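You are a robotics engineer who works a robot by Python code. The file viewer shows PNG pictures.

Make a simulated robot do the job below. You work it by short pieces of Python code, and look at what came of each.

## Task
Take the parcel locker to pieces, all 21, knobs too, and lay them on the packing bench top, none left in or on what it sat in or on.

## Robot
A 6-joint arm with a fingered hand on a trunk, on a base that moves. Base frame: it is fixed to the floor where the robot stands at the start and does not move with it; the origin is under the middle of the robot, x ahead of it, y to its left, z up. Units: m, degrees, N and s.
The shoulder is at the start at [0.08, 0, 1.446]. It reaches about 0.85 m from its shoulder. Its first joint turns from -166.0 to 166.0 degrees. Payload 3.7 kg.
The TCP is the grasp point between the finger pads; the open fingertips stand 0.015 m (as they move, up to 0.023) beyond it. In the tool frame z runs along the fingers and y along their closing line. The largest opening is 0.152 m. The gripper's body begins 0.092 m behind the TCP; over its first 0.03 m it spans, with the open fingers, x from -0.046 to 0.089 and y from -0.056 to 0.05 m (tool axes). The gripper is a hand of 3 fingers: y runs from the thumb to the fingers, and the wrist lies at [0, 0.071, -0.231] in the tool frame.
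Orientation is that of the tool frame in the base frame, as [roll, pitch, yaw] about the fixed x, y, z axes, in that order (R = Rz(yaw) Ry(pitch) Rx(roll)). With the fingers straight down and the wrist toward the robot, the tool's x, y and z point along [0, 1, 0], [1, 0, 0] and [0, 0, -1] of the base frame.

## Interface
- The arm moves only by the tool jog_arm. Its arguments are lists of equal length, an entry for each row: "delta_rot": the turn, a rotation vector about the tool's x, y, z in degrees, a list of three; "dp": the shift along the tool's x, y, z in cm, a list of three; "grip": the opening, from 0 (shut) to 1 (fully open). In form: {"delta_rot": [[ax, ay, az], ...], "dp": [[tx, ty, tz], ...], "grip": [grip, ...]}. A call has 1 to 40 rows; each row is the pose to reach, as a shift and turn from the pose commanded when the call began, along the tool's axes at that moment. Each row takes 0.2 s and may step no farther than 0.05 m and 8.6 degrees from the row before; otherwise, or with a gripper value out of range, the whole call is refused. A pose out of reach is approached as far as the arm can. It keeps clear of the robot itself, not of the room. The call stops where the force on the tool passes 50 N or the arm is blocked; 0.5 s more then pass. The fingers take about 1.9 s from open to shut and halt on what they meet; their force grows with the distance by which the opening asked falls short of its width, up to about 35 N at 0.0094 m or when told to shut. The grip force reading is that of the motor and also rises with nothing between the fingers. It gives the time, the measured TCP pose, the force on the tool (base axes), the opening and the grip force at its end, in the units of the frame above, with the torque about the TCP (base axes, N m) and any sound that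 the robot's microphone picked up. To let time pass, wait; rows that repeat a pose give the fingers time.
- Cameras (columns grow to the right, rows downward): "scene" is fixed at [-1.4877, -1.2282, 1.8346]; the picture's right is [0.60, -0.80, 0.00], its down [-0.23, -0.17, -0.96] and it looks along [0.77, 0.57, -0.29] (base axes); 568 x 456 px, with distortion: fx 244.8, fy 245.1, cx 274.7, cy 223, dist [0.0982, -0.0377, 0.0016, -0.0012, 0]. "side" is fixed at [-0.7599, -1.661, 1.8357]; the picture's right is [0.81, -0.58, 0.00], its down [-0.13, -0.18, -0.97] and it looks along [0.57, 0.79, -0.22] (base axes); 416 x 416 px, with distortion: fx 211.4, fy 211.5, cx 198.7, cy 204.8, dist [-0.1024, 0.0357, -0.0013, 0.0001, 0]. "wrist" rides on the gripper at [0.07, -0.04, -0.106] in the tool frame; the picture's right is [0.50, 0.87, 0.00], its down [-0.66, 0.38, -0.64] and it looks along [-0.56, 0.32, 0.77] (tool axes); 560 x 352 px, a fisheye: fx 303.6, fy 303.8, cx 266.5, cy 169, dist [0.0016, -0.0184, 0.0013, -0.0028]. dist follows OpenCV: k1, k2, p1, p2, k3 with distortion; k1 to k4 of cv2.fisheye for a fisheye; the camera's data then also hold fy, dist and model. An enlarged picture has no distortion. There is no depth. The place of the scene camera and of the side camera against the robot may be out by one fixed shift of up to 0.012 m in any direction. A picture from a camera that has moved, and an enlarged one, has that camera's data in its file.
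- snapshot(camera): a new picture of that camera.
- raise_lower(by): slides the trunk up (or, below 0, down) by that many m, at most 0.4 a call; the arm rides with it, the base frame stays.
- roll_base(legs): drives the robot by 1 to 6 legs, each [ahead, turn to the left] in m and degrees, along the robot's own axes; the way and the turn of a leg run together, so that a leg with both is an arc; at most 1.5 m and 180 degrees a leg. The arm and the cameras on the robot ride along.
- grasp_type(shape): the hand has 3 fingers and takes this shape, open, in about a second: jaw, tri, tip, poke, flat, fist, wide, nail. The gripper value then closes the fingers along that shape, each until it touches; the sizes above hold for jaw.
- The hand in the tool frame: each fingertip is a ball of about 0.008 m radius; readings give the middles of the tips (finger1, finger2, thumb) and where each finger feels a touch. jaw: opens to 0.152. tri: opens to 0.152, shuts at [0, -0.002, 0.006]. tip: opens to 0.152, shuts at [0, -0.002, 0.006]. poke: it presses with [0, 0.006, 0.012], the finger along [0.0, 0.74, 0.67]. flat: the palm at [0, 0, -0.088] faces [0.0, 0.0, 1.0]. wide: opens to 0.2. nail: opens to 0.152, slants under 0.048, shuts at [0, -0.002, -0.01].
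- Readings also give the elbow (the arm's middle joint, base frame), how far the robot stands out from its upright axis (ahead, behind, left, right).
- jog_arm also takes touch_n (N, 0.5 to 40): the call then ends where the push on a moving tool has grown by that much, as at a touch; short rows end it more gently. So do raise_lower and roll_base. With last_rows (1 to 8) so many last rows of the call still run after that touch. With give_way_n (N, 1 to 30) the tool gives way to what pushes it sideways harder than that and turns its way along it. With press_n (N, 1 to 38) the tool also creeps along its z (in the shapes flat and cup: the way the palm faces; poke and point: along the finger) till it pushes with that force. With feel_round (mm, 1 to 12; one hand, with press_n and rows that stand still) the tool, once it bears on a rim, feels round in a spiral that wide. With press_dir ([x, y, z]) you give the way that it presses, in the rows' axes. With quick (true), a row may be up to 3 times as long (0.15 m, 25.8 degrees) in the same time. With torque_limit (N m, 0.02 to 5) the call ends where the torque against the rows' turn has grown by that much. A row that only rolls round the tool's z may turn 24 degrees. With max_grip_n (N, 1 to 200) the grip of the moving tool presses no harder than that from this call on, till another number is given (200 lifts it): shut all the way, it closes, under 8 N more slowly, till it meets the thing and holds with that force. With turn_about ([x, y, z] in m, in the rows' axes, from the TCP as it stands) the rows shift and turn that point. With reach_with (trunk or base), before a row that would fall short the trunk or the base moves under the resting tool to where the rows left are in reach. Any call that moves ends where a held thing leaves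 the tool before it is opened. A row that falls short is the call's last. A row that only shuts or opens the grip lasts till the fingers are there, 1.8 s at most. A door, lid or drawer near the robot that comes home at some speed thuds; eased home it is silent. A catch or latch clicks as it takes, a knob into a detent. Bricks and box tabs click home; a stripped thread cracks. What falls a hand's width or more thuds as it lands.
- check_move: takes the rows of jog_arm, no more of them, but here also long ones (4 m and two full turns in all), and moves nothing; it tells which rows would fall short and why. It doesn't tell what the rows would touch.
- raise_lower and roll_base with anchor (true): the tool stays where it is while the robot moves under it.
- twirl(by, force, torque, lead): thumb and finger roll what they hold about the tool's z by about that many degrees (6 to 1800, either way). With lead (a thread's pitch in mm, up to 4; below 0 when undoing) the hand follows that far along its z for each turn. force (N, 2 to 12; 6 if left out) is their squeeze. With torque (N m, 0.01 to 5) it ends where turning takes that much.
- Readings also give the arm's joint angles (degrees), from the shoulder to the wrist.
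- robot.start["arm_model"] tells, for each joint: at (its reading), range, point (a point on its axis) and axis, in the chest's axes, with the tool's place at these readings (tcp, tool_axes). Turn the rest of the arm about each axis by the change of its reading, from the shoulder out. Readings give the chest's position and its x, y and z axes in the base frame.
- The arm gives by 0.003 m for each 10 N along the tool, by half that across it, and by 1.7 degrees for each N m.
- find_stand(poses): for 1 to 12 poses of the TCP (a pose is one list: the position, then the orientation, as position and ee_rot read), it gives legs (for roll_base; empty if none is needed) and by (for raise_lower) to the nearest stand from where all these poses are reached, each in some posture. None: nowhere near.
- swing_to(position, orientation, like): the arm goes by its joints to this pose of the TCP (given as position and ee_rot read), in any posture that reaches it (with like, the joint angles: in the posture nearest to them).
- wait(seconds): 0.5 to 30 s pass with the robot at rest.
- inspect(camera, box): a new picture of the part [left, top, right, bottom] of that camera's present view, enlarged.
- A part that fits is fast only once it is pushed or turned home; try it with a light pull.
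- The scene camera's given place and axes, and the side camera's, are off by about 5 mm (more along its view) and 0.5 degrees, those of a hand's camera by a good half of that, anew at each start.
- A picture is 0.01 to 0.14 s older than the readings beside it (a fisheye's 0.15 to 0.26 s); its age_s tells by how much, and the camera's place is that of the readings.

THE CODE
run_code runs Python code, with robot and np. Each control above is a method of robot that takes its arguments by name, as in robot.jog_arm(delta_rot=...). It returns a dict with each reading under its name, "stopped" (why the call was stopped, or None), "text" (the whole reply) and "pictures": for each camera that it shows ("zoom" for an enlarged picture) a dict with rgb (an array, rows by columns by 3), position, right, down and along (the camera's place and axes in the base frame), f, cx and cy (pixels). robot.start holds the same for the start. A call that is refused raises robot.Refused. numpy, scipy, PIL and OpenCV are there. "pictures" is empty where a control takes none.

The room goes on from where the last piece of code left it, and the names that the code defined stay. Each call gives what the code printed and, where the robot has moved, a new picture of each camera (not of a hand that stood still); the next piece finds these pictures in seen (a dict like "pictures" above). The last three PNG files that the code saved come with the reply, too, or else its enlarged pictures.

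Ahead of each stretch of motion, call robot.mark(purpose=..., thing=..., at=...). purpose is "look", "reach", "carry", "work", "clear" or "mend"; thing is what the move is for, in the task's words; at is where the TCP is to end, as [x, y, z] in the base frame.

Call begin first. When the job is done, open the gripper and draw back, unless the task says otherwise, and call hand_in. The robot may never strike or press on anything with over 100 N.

Request:
begin()

```text
The code runs in /workdir/runs/start0.
time: 0.0
position: [0.5372, 0.0412, 0.9239]
ee_rot: [-180.0, 0.0, 90.0]
force: [0.5, 0.6, -0.5]
moment: [0.02, -0.01, 0.03]
width: 0.152
finger_force: 0.0
shape: jaw
fingertips: [[0.0729, 0.0422, 0.0062], [-0.0732, 0.0419, 0.0068], [-0.0006, -0.084, 0.0056]]
joint angles: [-4.4, 50.1, 0.0, 25.2, 3.1, -115.2, 4.7]
elbow: [0.3643, 0.0215, 1.2533]
trunk travel left (down, up): [-0.806, 0.034]
robot x, y, heading: [0.0002, -0.0002, -0.2]
stands out: [0.66, 0.268, 0.304, 0.304]
chest position: [0.0005, -0.0014, 1.446]
chest axes: [[1.0, 0.0, 0.0], [0.0, 1.0, 0.0], [0.0, 0.0, 1.0]]
at 0 s; pictures: scene, wrist, side
```

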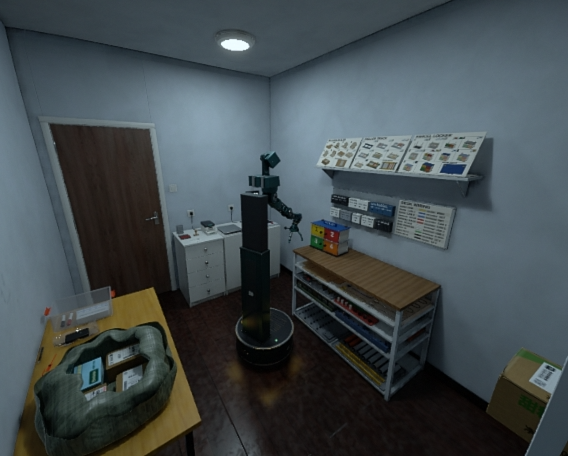

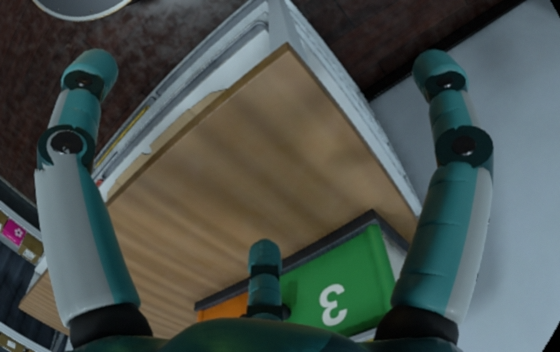

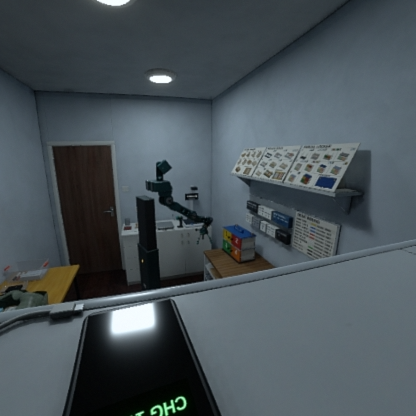

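```python
from PIL import Image
import os, json
print(robot.start.keys())
print(robot.start['arm_model'])
def sv(p,name,scale=1):
    im=Image.fromarray(p['rgb'])
    if scale!=1: im=im.resize((int(im.width*scale),int(im.height*scale)),Image.LANCZOS)
    im.save(name)
r=robot.inspect(camera='scene',box=[295,205,365,265]); z1=r['pictures']['zoom']; print(z1['rgb'].shape,{k:v for k,v in z1.items() if k!='rgb'})
r=robot.inspect(camera='side',box=[205,210,275,275]); z2=r['pictures']['zoom']
r=robot.inspect(camera='scene',box=[395,120,495,190]); z3=r['pictures']['zoom']
```

```text
dict_keys(['stopped', 'text', 'time', 'position', 'ee_rot', 'force', 'moment', 'width', 'finger_force', 'shape', 'fingertips', 'joint angles', 'elbow', 'trunk travel left (down, up)', 'robot x, y, heading', 'stands out', 'chest position', 'chest axes', 'pictures', 'arm_model'])
{'at': [-4.42, 50.12, 0.0, 25.16, 3.14, -115.17, 4.72], 'range': [[-164.0, 164.0], [-66.0, 124.0], [0.0, 0.0], [2.0, 147.0], [-164.0, 164.0], [-115.0, 55.0], [-172.0, 172.0]], 'point': [[0.0799, 0.0, 0.0983], [0.0799, 0.0, 0.0001], [0.1583, 0.006, -0.0656], [0.3635, 0.0219, -0.1919], [0.4354, 0.0275, -0.247], [0.607, 0.0408, -0.2922], [0.562, 0.0408, -0.3459]], 'axis': [[0.0, 0.0, -1.0], [0.0771, -0.997, 0.0], [0.0, 0.0, 0.0], [0.0771, -0.997, 0.0], [0.9643, 0.0746, -0.254], [0.0631, -0.9966, -0.053], [-0.6428, 0.0, -0.7661]], 'slides': [False, False, False, False, False, False, False], 'tcp': [0.5363, 0.0408, -0.5228], 'tool_axes': [[0.0, 1.0, 0.0], [1.0, 0.0, 0.0], [0.0, 0.0, -1.0]]}
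(453, 568, 3) {'position': array([-1.4877, -1.2282,  1.8346]), 'right': array([ 0.598 , -0.8015,  0.    ]), 'down': array([-0.2321, -0.1732, -0.9572]), 'along': array([ 0.7672,  0.5724, -0.2896]), 'f': 1855.0, 'cx': -131.3, 'cy': 136.2, 'age_s': 0.105}
at 0 s; pictures: 002_zoom.png, 003_zoom.png, 004_zoom.png
```

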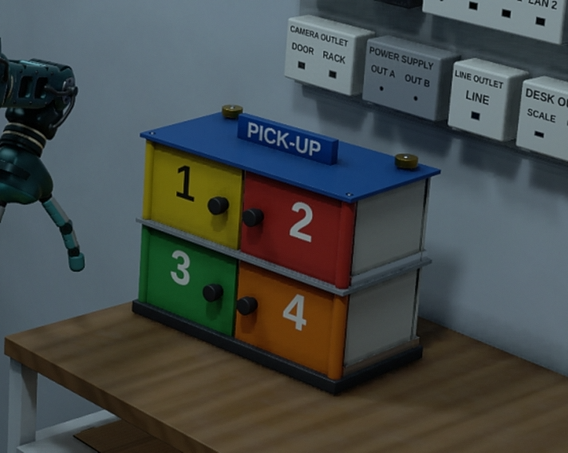

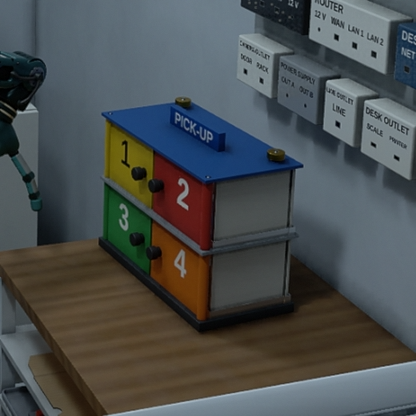

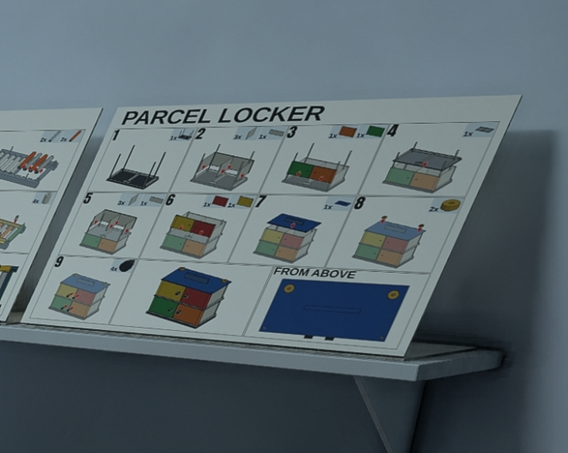

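```python
def zoom(cam,box,name=None,scale=1):
    r=robot.inspect(camera=cam,box=box); p=r['pictures']['zoom']
    if name: sv(p,name,scale)
    return p
zoom('scene',[408,138,446,168],'a.png',2)
zoom('scene',[438,136,483,168],'b.png',2)
zoom('scene',[400,152,444,182],'c.png',2)
```

```text
at 0 s; pictures: a.png, b.png, c.png
```

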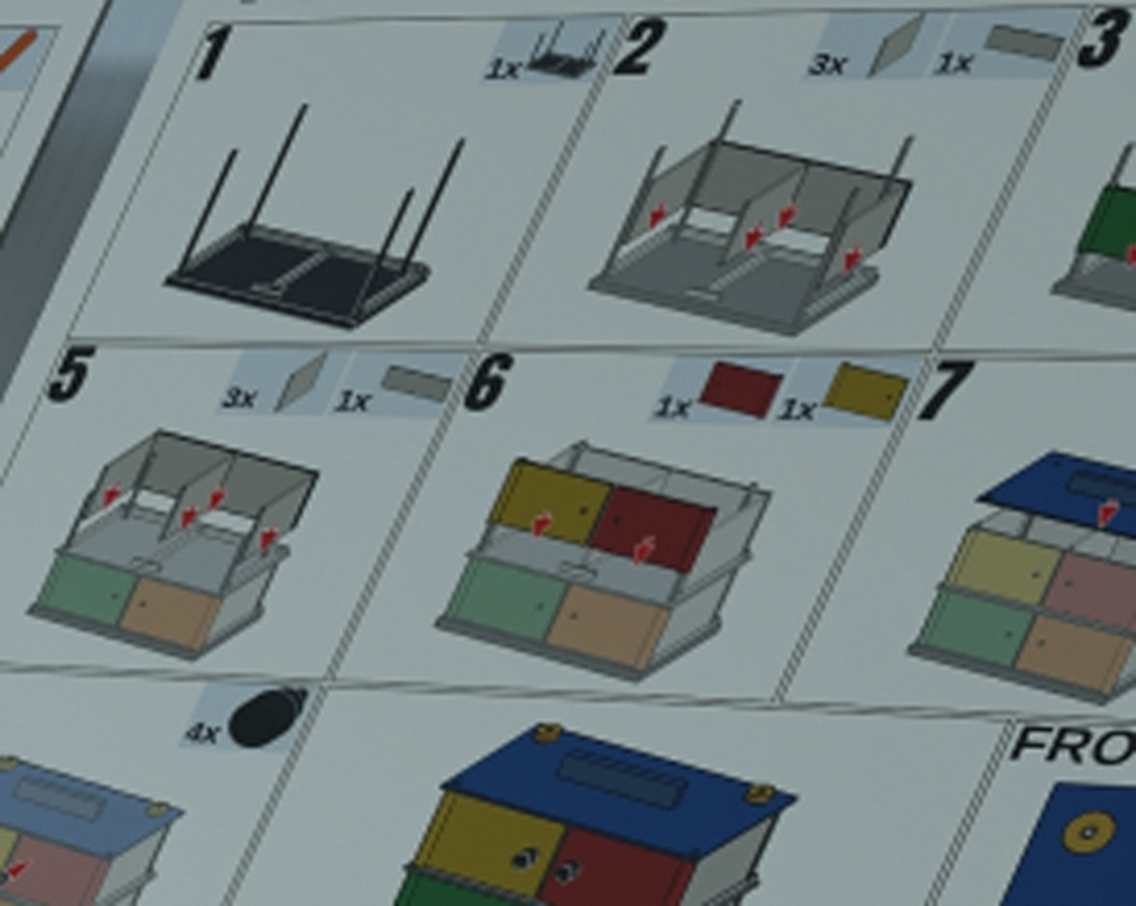

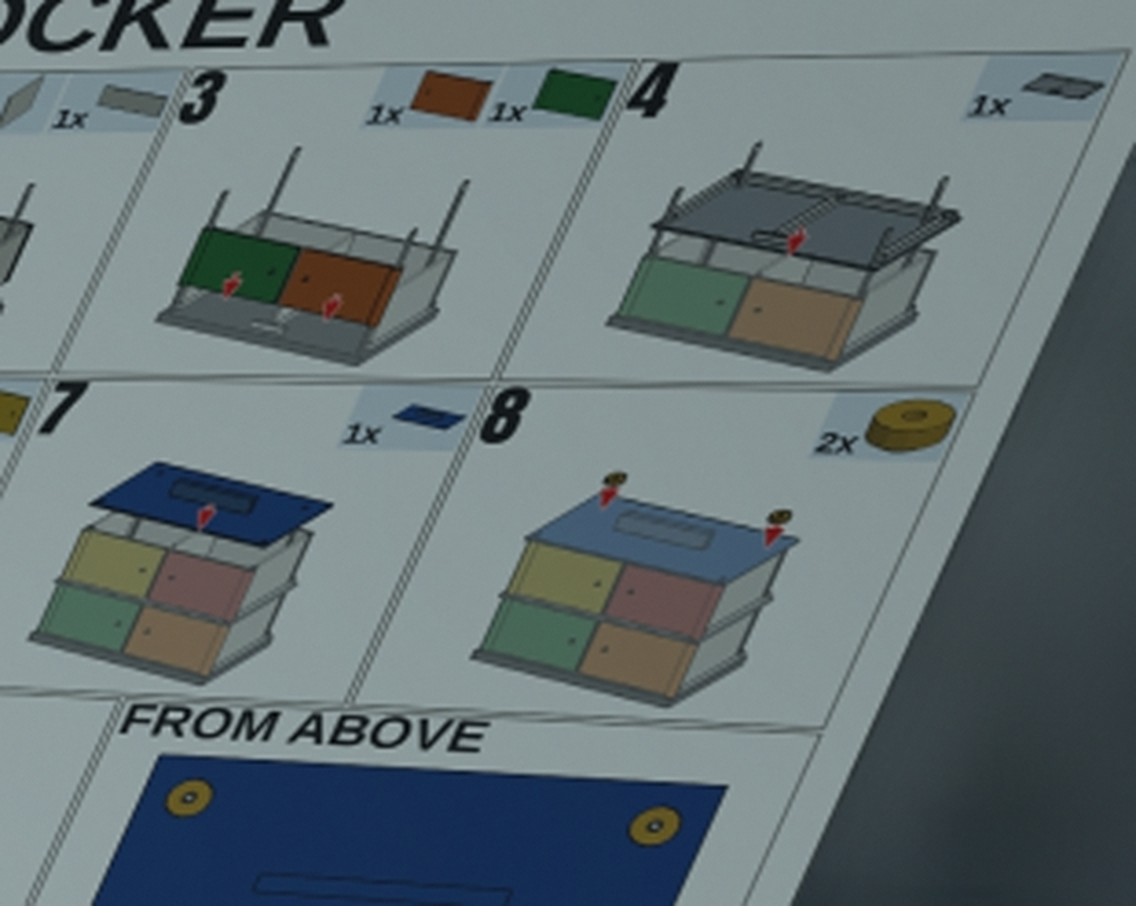

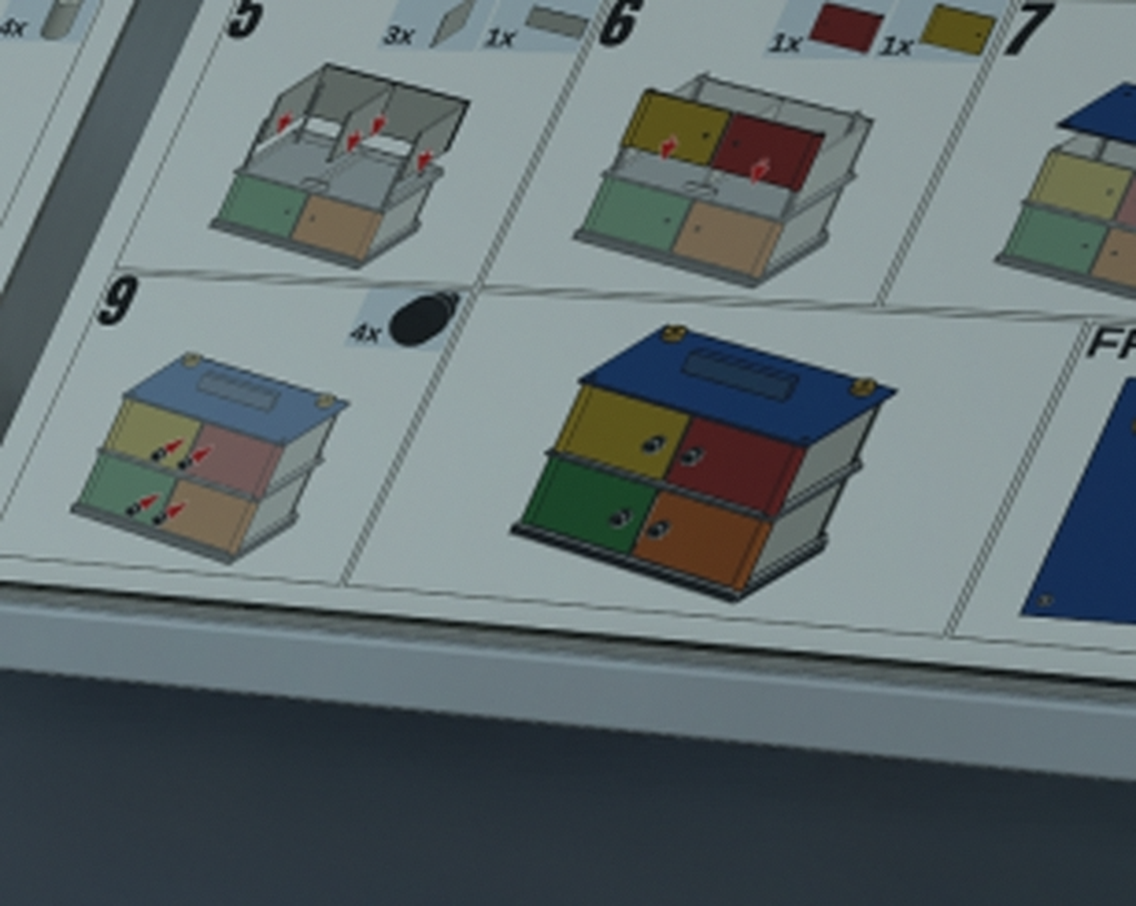

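```python
B1=zoom('scene',[285,215,450,335],'a.png',2)
B2=zoom('side',[195,205,295,305],'b.png',2.5)
zoom('scene',[388,190,462,255],'c.png',2)
print(B1['rgb'].shape,B2['rgb'].shape)
```

```text
(453, 568, 3) (416, 416, 3)
at 0 s; pictures: a.png, b.png, c.png
```

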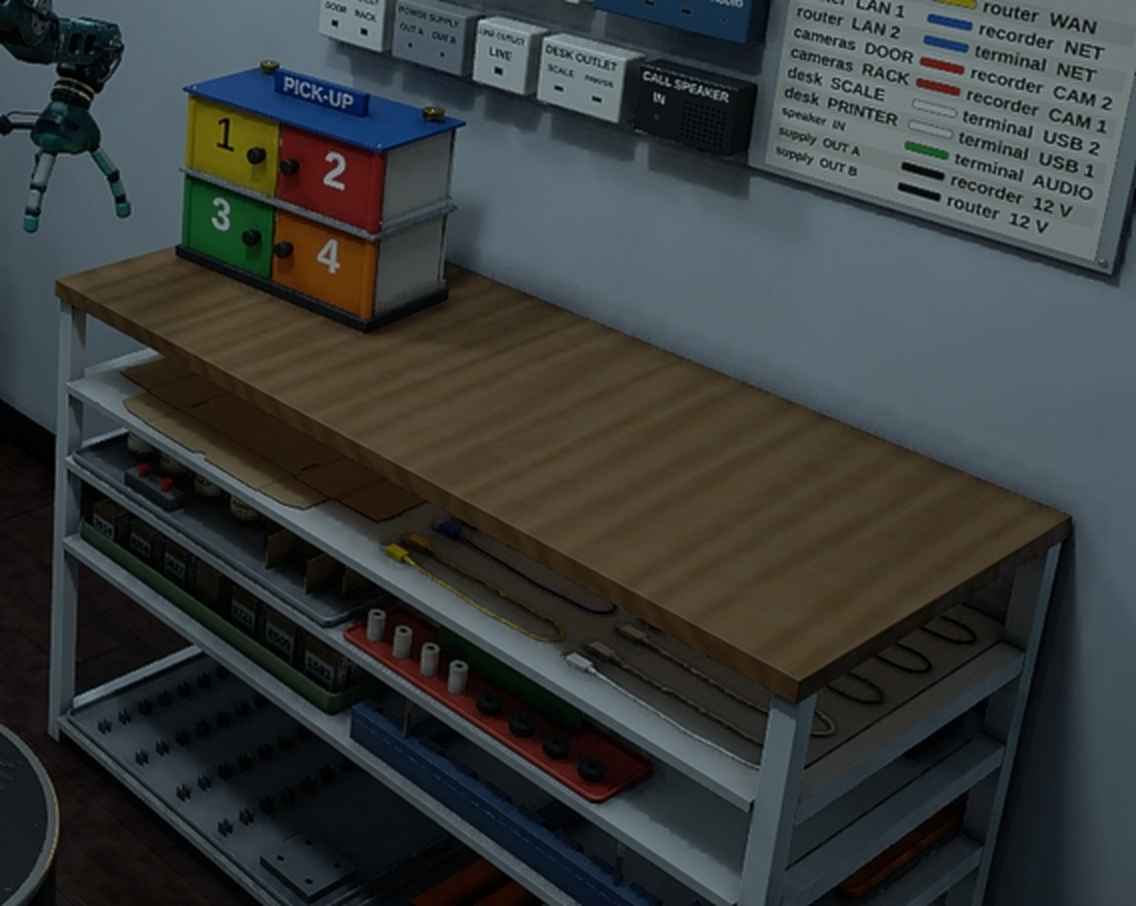

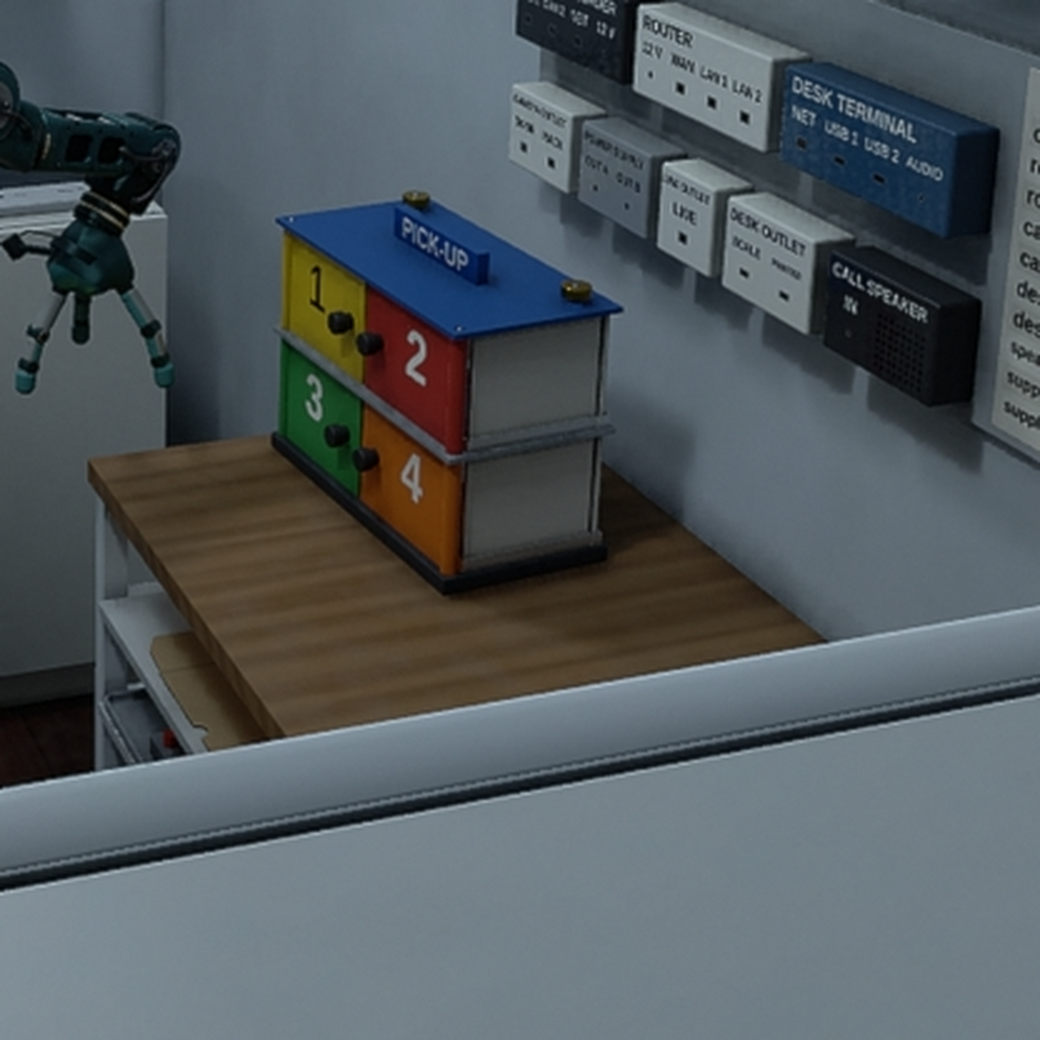

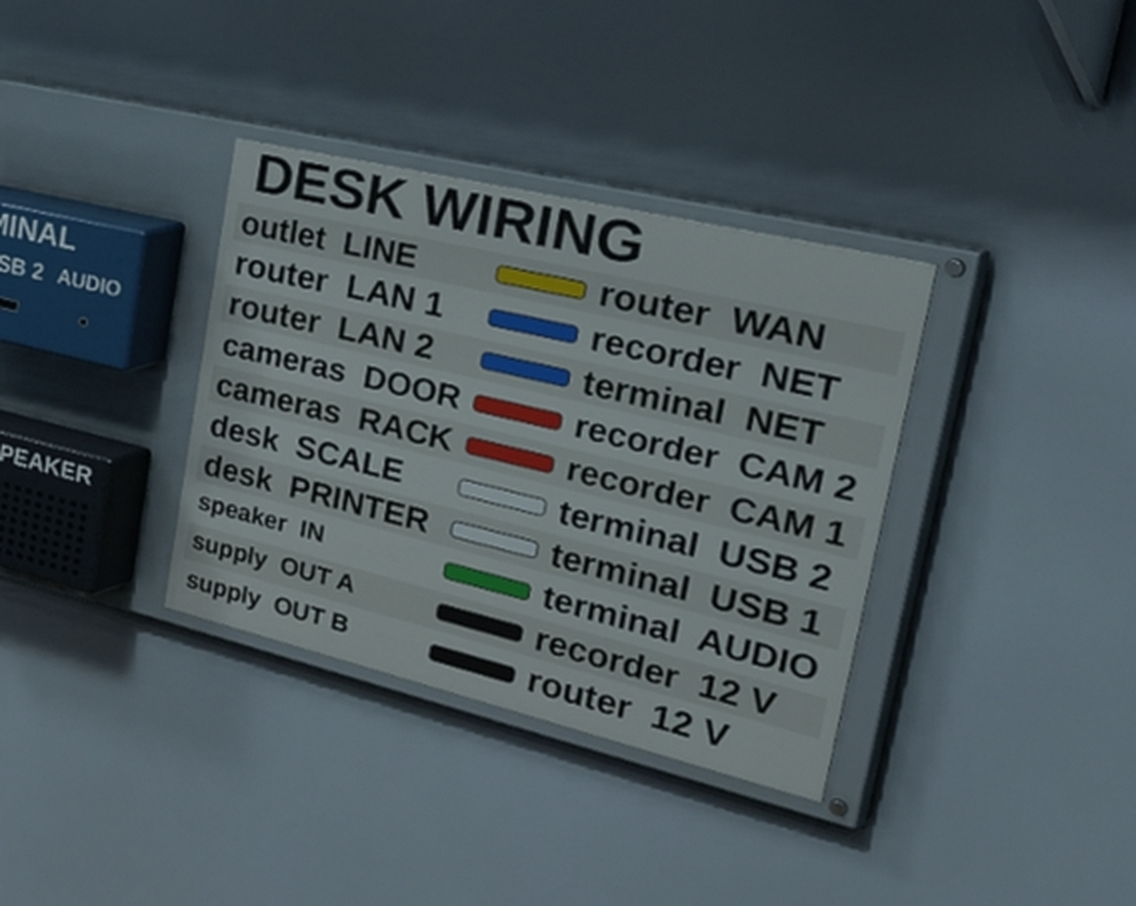

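```python
import cv2
from scipy.spatial.transform import Rotation as Rot
np.set_printoptions(precision=4,suppress=True,linewidth=150)
def ray(p,u,v):
    if 'dist' in p and p.get('dist') is not None:
        K=np.array([[p['f'],0,p['cx']],[0,p.get('fy',p['f']),p['cy']],[0,0,1.]])
        pt=np.array([[[u,v]]],float)
        if 'fish' in str(p.get('model','')):
            x,y=cv2.fisheye.undistortPoints(pt,K,np.array(p['dist'],float))[0,0]
        else:
            x,y=cv2.undistortPoints(pt,K,np.array(p['dist'],float))[0,0]
    else:
        x=(u-p['cx'])/p['f']; y=(v-p['cy'])/p['f']
    d=x*np.array(p['right'])+y*np.array(p['down'])+np.array(p['along'])
    return np.array(p['position'],float),d/np.linalg.norm(d)
def proj(p,X):
    X=np.atleast_2d(np.array(X,float))-np.array(p['position'])
    c=np.stack([X@p['right'],X@p['down'],X@p['along']],1)
    if 'dist' in p and p.get('dist') is not None:
        K=np.array([[p['f'],0,p['cx']],[0,p.get('fy',p['f']),p['cy']],[0,0,1.]])
        if 'fish' in str(p.get('model','')):
            return cv2.fisheye.projectPoints(c[None],np.zeros(3),np.zeros(3),K,np.array(p['dist'],float))[0][0]
        return cv2.projectPoints(c,np.zeros(3),np.zeros(3),K,np.array(p['dist'],float))[0][:,0]
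    return np.stack([p['f']*c[:,0]/c[:,2]+p['cx'],p['f']*c[:,1]/c[:,2]+p['cy']],1)
def tri(*rays):
    A=np.zeros((3,3));b=np.zeros(3)
    for o,d in rays:
        M=np.eye(3)-np.outer(d,d);A+=M;b+=M@o
    X=np.linalg.solve(A,b)
    return X,[float(np.linalg.norm(np.cross(X-o,d))) for o,d in rays]
def onz(p,u,v,z):
    o,d=ray(p,u,v); return o+d*(z-o[2])/d[2]
def onplane(p,u,v,P,n):
    o,d=ray(p,u,v); return o+d*((np.array(P)-o)@n)/(d@n)
def S(u,s): return (u+0.5)/s-0.5
L1=zoom('scene',[308,216,354,260],'a.png',2)
L2=zoom('side',[218,220,260,266],'b.png',2.5)
print({k:v for k,v in robot.start['pictures']['wrist'].items() if k!='rgb'})
```

```text
{'position': array([0.4959, 0.1111, 1.0294]), 'right': array([0.8655, 0.5009, 0.0005]), 'down': array([ 0.3826, -0.6617,  0.6448]), 'along': array([ 0.3233, -0.5579, -0.7643]), 'f': 303.6, 'cx': 266.5, 'cy': 169.0, 'fy': 303.8, 'dist': array([ 0.0016, -0.0184,  0.0013, -0.0028]), 'model': 'fisheye', 'age_s': 0.231}
at 0 s; pictures: a.png, b.png
```

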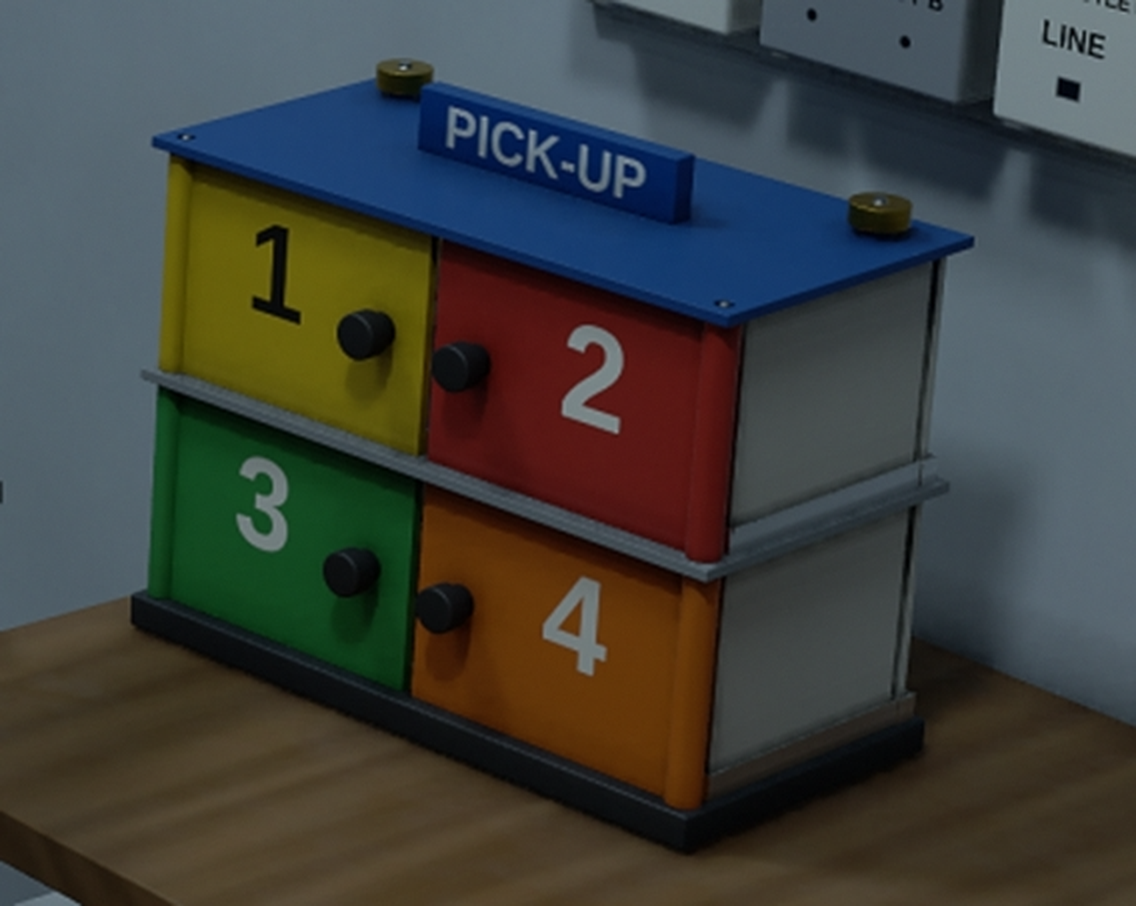

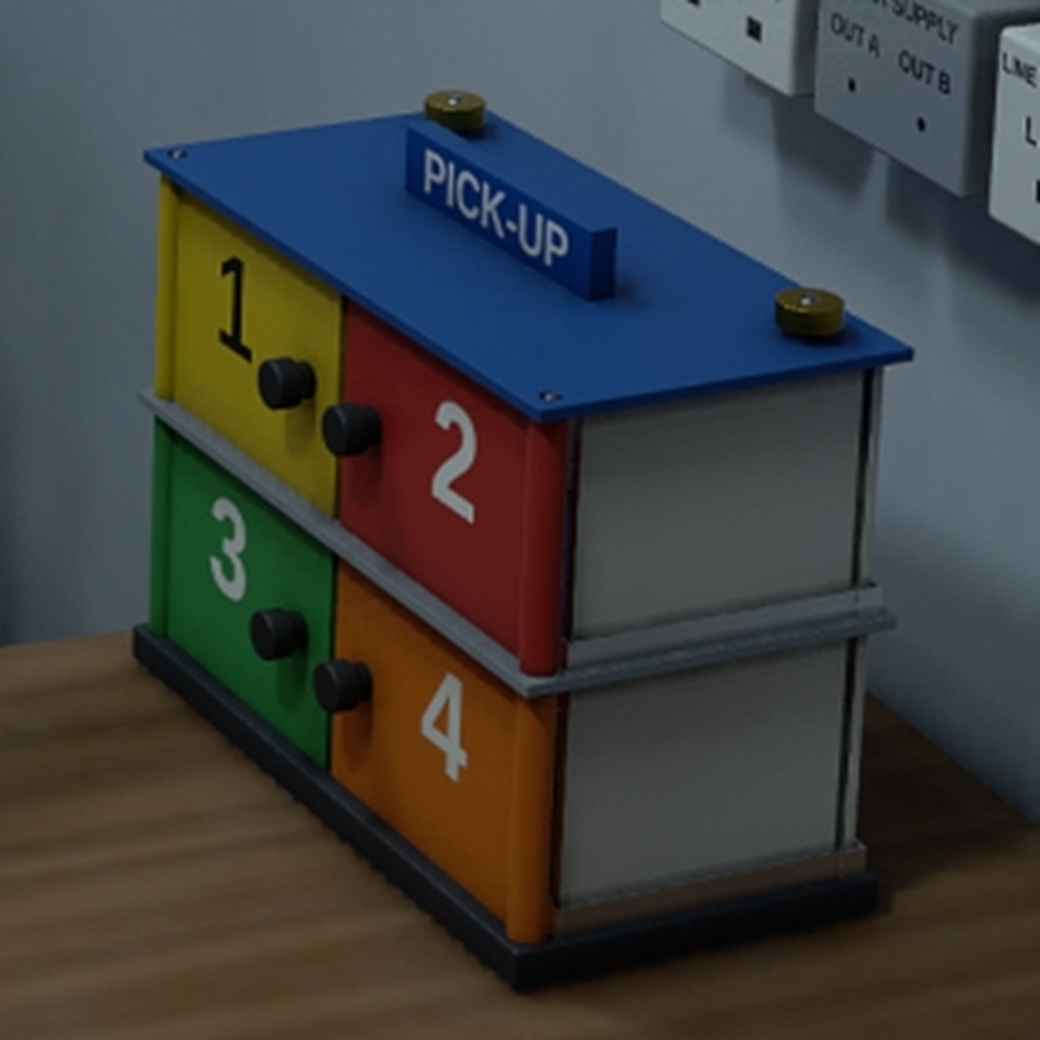

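```python
pts={'roofFL':((153,137),(144,152)),'roofFR':((729,316),(545,411)),'roofBR':((973,237),(913,350)),
'nutL':((404,66),(455,101)),'nutR':((880,202),(809,299)),
'rodFL':((186,137),(179,154)),'rodFR':((724,303),(549,396)),
'k1':((358,336),(278,384)),'k2':((454,368),(343,430)),'k3':((344,573),(270,635)),'k4':((437,609),(334,686)),
'baseFLb':((132,624),(133,657)),'baseFRb':((688,852),(521,991)),'baseBRb':((922,750),(877,908)),
'baseFLt':((132,595),(133,627)),'baseFRt':((688,818),(521,953)),'baseBRt':((923,720),(877,872)),
'signFRt':((679,159),(592,233)),'signFRb':((675,223),(590,299)),'signFLt':((421,86),(406,127)),'signBRt':((695,154),(615,228)),
'deckFR':((708,571),(529,686)),'deckFL':((141,372),(138,393)),'deckBR':((948,483),(896,615))}
T0={}
for k,(a,b) in pts.items():
    X,e=tri(ray(L1,S(a[0],2),S(a[1],2)),ray(L2,S(b[0],2.5),S(b[1],2.5)));T0[k]=X;print(k,X,np.round(e,4))
X,e=tri(ray(B1,S(56,2),S(281,2)),ray(B2,S(88,2.5),S(460,2.5)));print('benchFL',X,e)
for uv in [(56,281),(798,682),(1071,517),(450,264)]:
    print(onz(B1,S(uv[0],2),S(uv[1],2),X[2]))
```

```text
roofFL [ 0.6923 -0.0668  1.1016] [0.0013 0.0013]
roofFR [ 0.61   -0.4065  1.0988] [0.0021 0.0021]
roofBR [ 0.7825 -0.4554  1.1016] [0.0025 0.0025]
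nutL [ 0.8319 -0.1356  1.1188] [0.0015 0.0015]
nutR [ 0.7591 -0.4176  1.118 ] [0.0027 0.0027]
rodFL [ 0.7035 -0.0793  1.1015] [0.0016 0.0016]
rodFR [ 0.6189 -0.4002  1.1013] [0.0021 0.0021]
k1 [ 0.654  -0.2034  1.035 ] [0.0019 0.0019]
k2 [ 0.6386 -0.2615  1.0354] [0.0021 0.0021]
k3 [ 0.6551 -0.2026  0.9109] [0.0018 0.0018]
k4 [ 0.6411 -0.2593  0.9105] [0.0022 0.0022]
baseFLb [ 0.6953 -0.0652  0.8371] [0.0018 0.0018]
baseFRb [ 0.6131 -0.4058  0.8331] [0.0026 0.0026]
baseBRb [ 0.7886 -0.4514  0.8364] [0.0036 0.0036]
baseFLt [ 0.6955 -0.0644  0.8529] [0.0017 0.0017]
baseFRt [ 0.6137 -0.4042  0.8499] [0.0027 0.0027]
baseBRt [ 0.7883 -0.4504  0.8528] [0.0042 0.0042]
signFRt [ 0.7108 -0.3365  1.1353] [0.0018 0.0018]
signFRb [ 0.7119 -0.3363  1.1038] [0.0024 0.0024]
signFLt [ 0.7492 -0.1844  1.1354] [0.0012 0.0012]
signBRt [ 0.7217 -0.3398  1.136 ] [0.002 0.002]
deckFR [ 0.608  -0.4068  0.976 ] [0.0024 0.0024]
deckFL [ 0.6949 -0.0642  0.9758] [0.002 0.002]
deckBR [ 0.7865 -0.4527  0.9767] [0.0035 0.0035]
benchFL [0.5193 0.0357 0.8303] [0.0018662102276713855, 0.0018662102276717077]
[0.5155 0.0329 0.8303]
[ 0.1268 -1.0406  0.8303]
[ 0.6271 -1.2171  0.8303]
[ 0.9219 -0.404   0.8303]
at 0 s; pictures: none, as the robot has not moved
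```

```python
zoom('side',[280,140,365,198],'a.png',2.5)
zoom('side',[282,165,316,192],'b.png',2.5)
zoom('side',[222,232,242,254],'c.png',2.5)
```

```text
at 0 s; pictures: a.png, b.png, c.png
```

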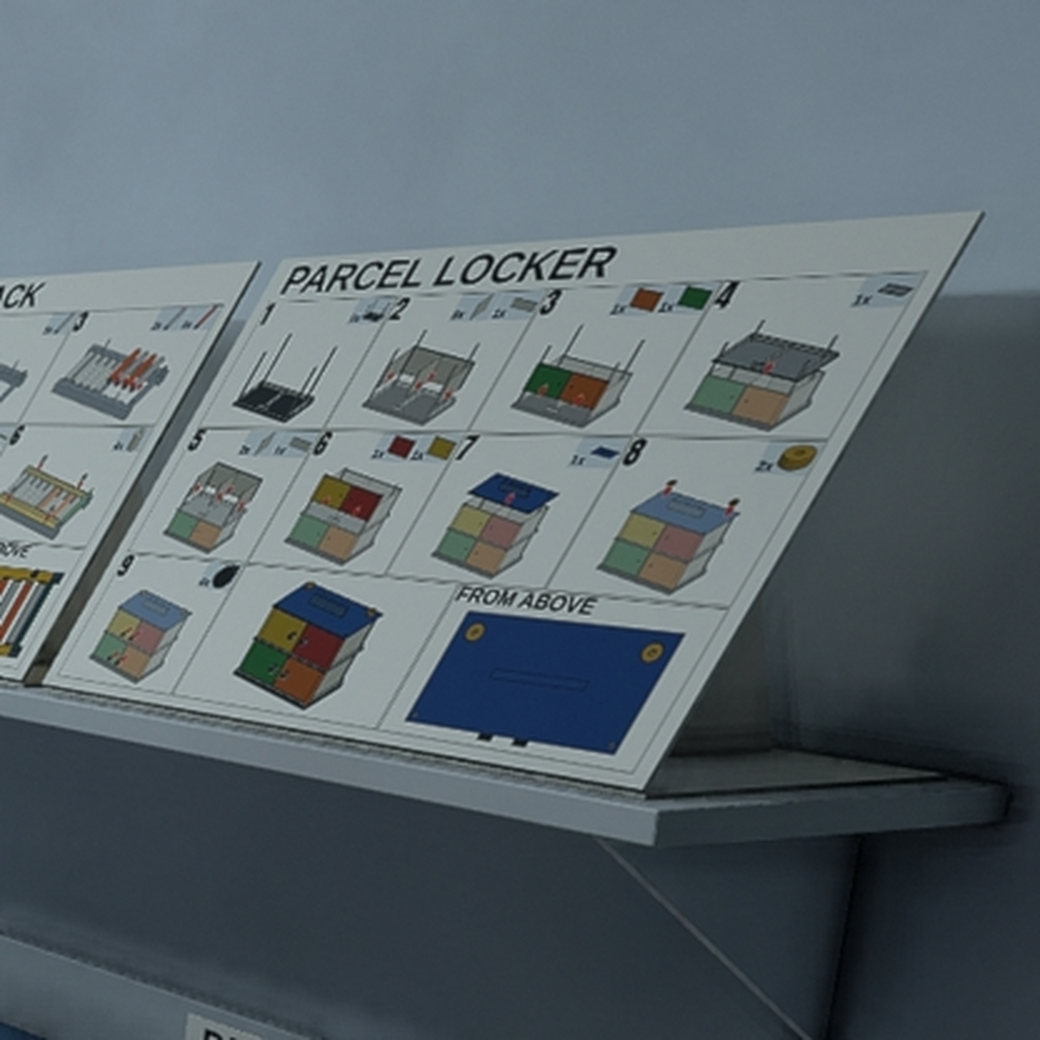

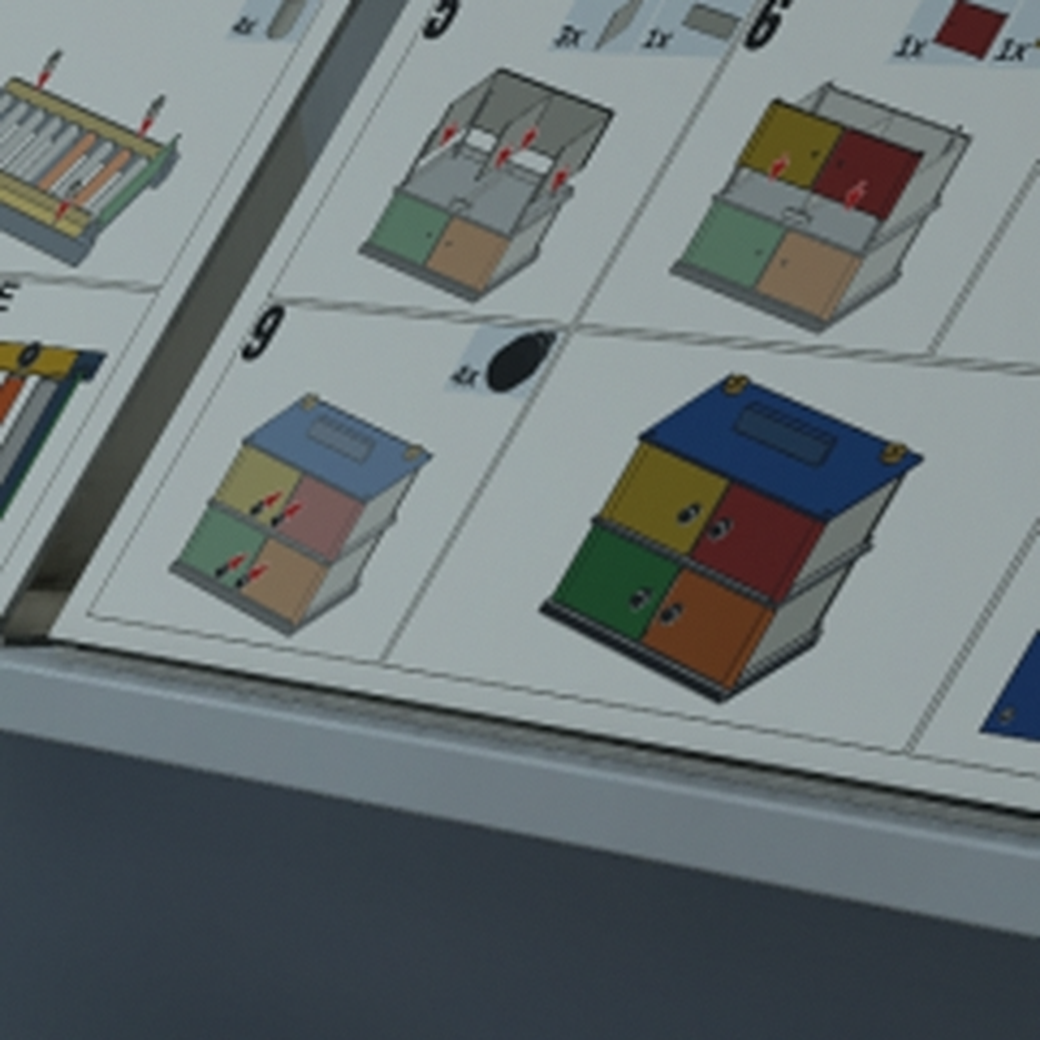

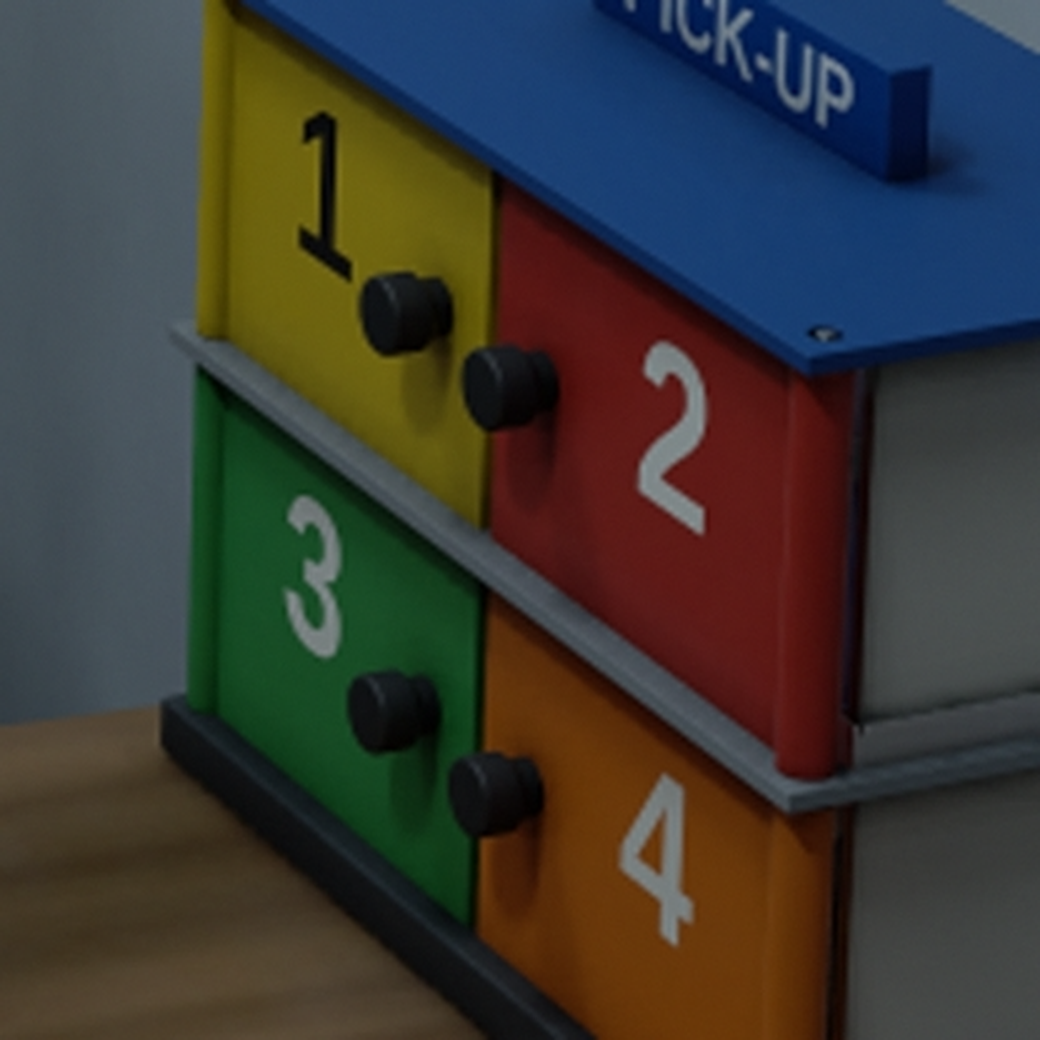

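```python
W1=zoom('scene',[312,160,402,245],'a.png',2)
W2=zoom('side',[225,165,315,255],'b.png',2.5)
AM=robot.start['arm_model']
IDX=[0,1,3,4,5,6]
q0=np.array(AM['at'])[IDX]; PT=np.array(AM['point'])[IDX]; AX=np.array(AM['axis'])[IDX]; AX/=np.linalg.norm(AX,axis=1)[:,None]
RNG=np.array(AM['range'])[IDX]
TCP0=np.array(AM['tcp']); R00=np.array(AM['tool_axes']).T
def fk(q,full=False):
    R=np.eye(3);t=np.zeros(3);P=[];A=[]
    for i in range(6):
        P.append(R@PT[i]+t);A.append(R@AX[i])
        Ri=Rot.from_rotvec(AX[i]*np.radians(q[i]-q0[i])).as_matrix()
        t=R@(PT[i]-Ri@PT[i])+t; R=R@Ri
    if full: return R@TCP0+t,R@R00,np.array(P),np.array(A)
    return R@TCP0+t,R@R00
def ik(p,Rt,qi,it=60):
    q=np.array(qi,float)
    for _ in range(it):
        x,R,P,A=fk(q,True)
        e=np.r_[p-x,0.3*Rot.from_matrix(Rt@R.T).as_rotvec()]
        if np.linalg.norm(e)<1e-5: break
        J=np.vstack([np.cross(A,x-P).T,0.3*A.T])
        dq=np.degrees(J.T@np.linalg.solve(J@J.T+1e-5*np.eye(6),e))
        m=np.abs(dq).max()
        if m>15: dq*=15/m
        q=np.clip(q+dq,RNG[:,0],RNG[:,1])
    return q,np.linalg.norm(e)
print(fk(q0,True))
print(fk([0,0,0,0,0,0],True))
```

```text
(array([ 0.5363,  0.0408, -0.5228]), array([[ 0.,  1.,  0.],
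       [ 1.,  0.,  0.],
       [ 0.,  0., -1.]]), array([[ 0.0799,  0.    ,  0.0983],
       [ 0.0799,  0.    ,  0.0001],
       [ 0.3635,  0.0219, -0.1919],
       [ 0.4354,  0.0275, -0.247 ],
       [ 0.607 ,  0.0408, -0.2922],
       [ 0.562 ,  0.0408, -0.3459]]), array([[ 0.    ,  0.    , -1.    ],
       [ 0.0771, -0.997 ,  0.    ],
       [ 0.0771, -0.997 ,  0.    ],
       [ 0.9643,  0.0746, -0.254 ],
       [ 0.0631, -0.9966, -0.053 ],
       [-0.6428,  0.    , -0.7661]]))
(array([ 0.1741,  0.    , -0.8251]), array([[ 0.0001,  0.766 ,  0.6429],
       [ 1.    , -0.    , -0.0001],
       [-0.0001,  0.6429, -0.766 ]]), array([[ 0.0799,  0.    ,  0.0983],
       [ 0.0799,  0.    ,  0.0001],
       [ 0.1149, -0.    , -0.3413],
       [ 0.08  ,  0.    , -0.425 ],
       [ 0.08  ,  0.    , -0.603 ],
       [ 0.08  ,  0.    , -0.6731]]), array([[ 0.    ,  0.    , -1.    ],
       [ 0.    , -1.    ,  0.    ],
       [ 0.    , -1.    , -0.    ],
       [ 0.0001,  0.    , -1.    ],
       [ 0.    , -1.    ,  0.    ],
       [ 0.0002, -0.0001, -1.    ]]))
at 0 s; pictures: a.png, b.png
```

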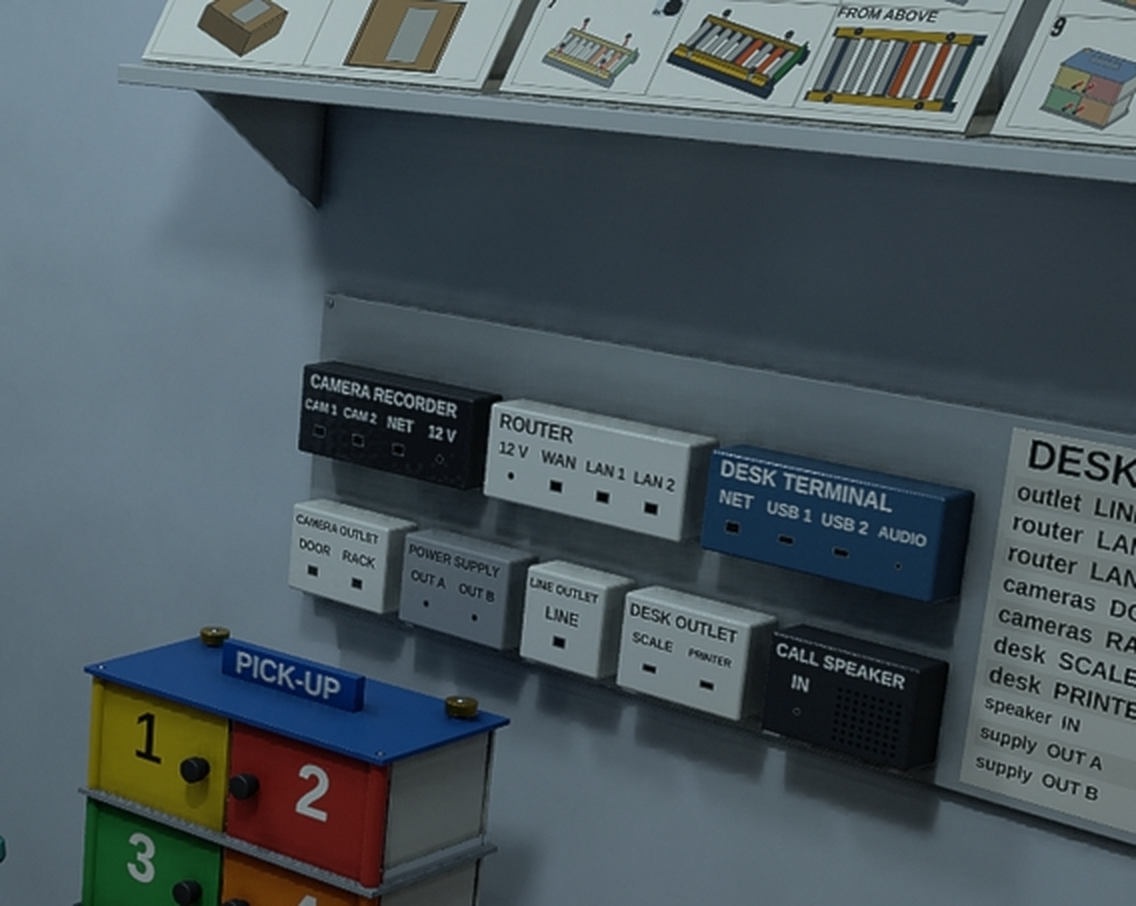

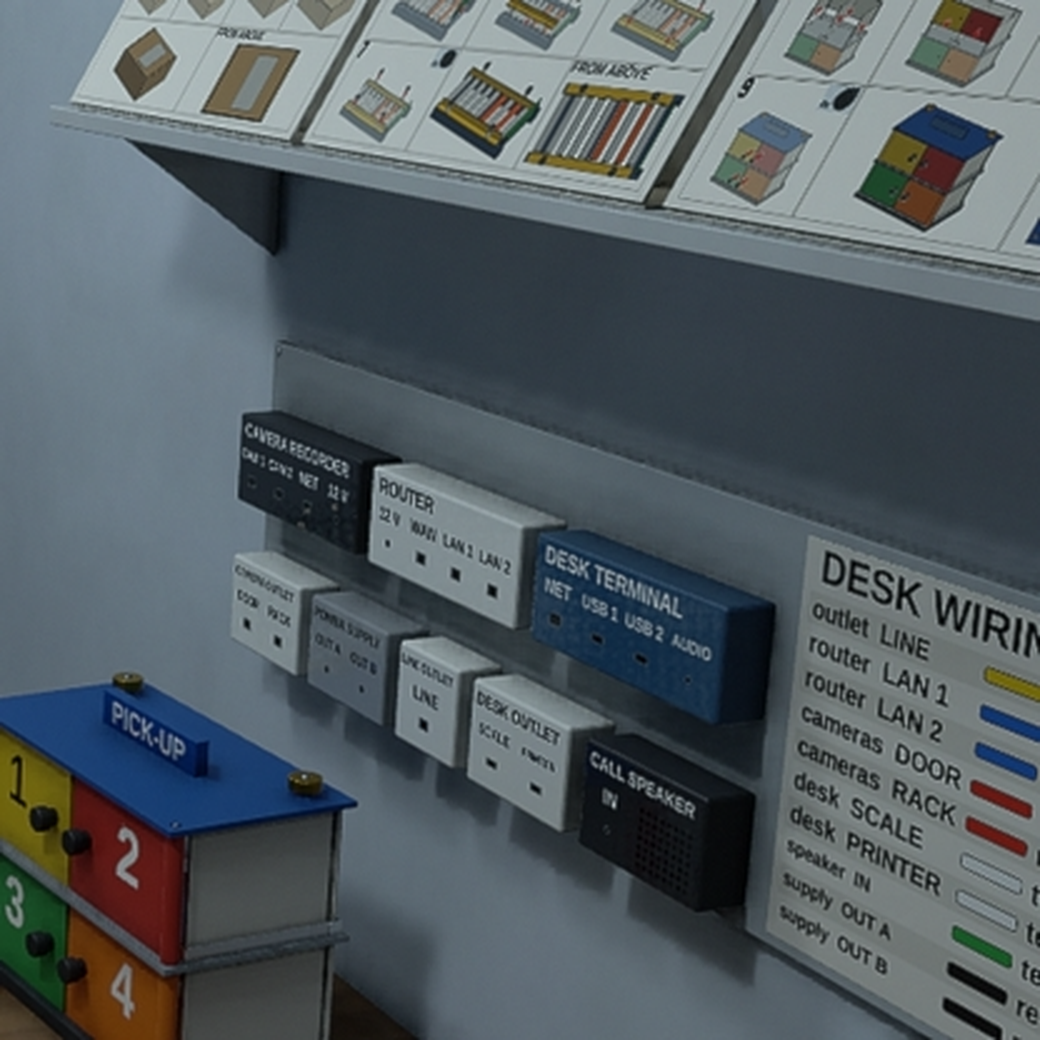

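```python
BA=np.radians(-19.8); Bv=np.array([np.cos(BA),np.sin(BA),0]); Bu=np.array([np.sin(BA),-np.cos(BA),0]); BO=np.array([0.5175,0.034,0]); EZ=np.array([0,0,1.])
def toB(X): X=np.array(X)-BO; return np.array([X@Bu,X@Bv,X[2]])
def frB(u,v,z): return BO+u*Bu+v*Bv+z*EZ
pts={'door':((313,570),(246,623)),'line':((558,642),(423,724)),'printer':((706,685),(535,789)),'lan2':((651,508),(492,591)),'audio':((898,566),(688,679)),
'screw':((330,302),(279,350)),'shelfFLb':((119,80),(51,123)),'bracket':((318,207),(274,255)),'recTL':((305,367),(242,415)),'spkBR':((899,771),(698,910)),'poster':((1014,428),(808,536))}
for k,(a,b) in pts.items():
    X,e=tri(ray(W1,S(a[0],2),S(a[1],2)),ray(W2,S(b[0],2.5),S(b[1],2.5)));print(k,toB(X),np.round(e,4))
for k in T0: print(k,toB(T0[k]))
print('robot',toB([0,0,0]))
for uv in [(56,281),(798,682),(1071,517),(450,264)]:
    print(toB(onz(B1,S(uv[0],2),S(uv[1],2),0.832)))
zoom('scene',[215,140,315,260],'a.png',2)
zoom('side',[135,150,225,260],'b.png',2.5)
zoom('scene',[200,280,420,420],'c.png',2)
```

```text
door [0.069  0.4692 1.1684] [0.0022 0.0022]
line [0.3671 0.4765 1.1645] [0.0027 0.0027]
printer [0.5251 0.4772 1.1636] [0.0027 0.0027]
lan2 [0.4527 0.4743 1.3073] [0.0023 0.0023]
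audio [0.6868 0.4778 1.306 ] [0.0033 0.0033]
screw [0.0262 0.5129 1.4292] [0.0019 0.0019]
shelfFLb [-0.0754  0.3103  1.6466] [0.0001 0.0001]
bracket [-0.0038  0.5188  1.519 ] [0.0008 0.0008]
recTL [0.0402 0.4689 1.3701] [0.0019 0.0019]
spkBR [0.7019 0.4938 1.133 ] [0.0035 0.0035]
poster [0.7442 0.5163 1.424 ] [0.0028 0.0028]
roofFL [0.0356 0.1986 1.1016]
roofFR [0.3831 0.2363 1.0988]
roofBR [0.3707 0.4151 1.1016]
nutL [0.053  0.3533 1.1188]
nutR [0.343  0.3802 1.118 ]
rodFL [0.0436 0.2134 1.1015]
rodFR [0.3742 0.2425 1.1013]
k1 [0.1771 0.2089 1.035 ]
k2 [0.237  0.214  1.0354]
k3 [0.176  0.2096 0.9109]
k4 [0.2341 0.2156 0.9105]
baseFLb [0.0331 0.2009 0.8371]
baseFRb [0.3814 0.2389 0.8331]
baseBRb [0.3648 0.4195 0.8364]
baseFLt [0.0323 0.2008 0.8529]
baseFRt [0.3797 0.239  0.8499]
baseBRt [0.364  0.4189 0.8528]
signFRt [0.2831 0.3073 1.1353]
signFRb [0.2826 0.3083 1.1038]
signFLt [0.127  0.2919 1.1354]
signBRt [0.2825 0.3187 1.136 ]
deckFR [0.3841 0.2344 0.976 ]
deckFL [0.0323 0.2002 0.9758]
deckBR [0.3668 0.418  0.9767]
robot [ 0.2073 -0.4754  0.    ]
[ 0.0048 -0.0039  0.832 ]
[ 1.1446 -0.006   0.832 ]
[1.1412 0.5236 0.832 ]
[0.2778 0.5256 0.832 ]
at 0 s; pictures: a.png, b.png, c.png
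```

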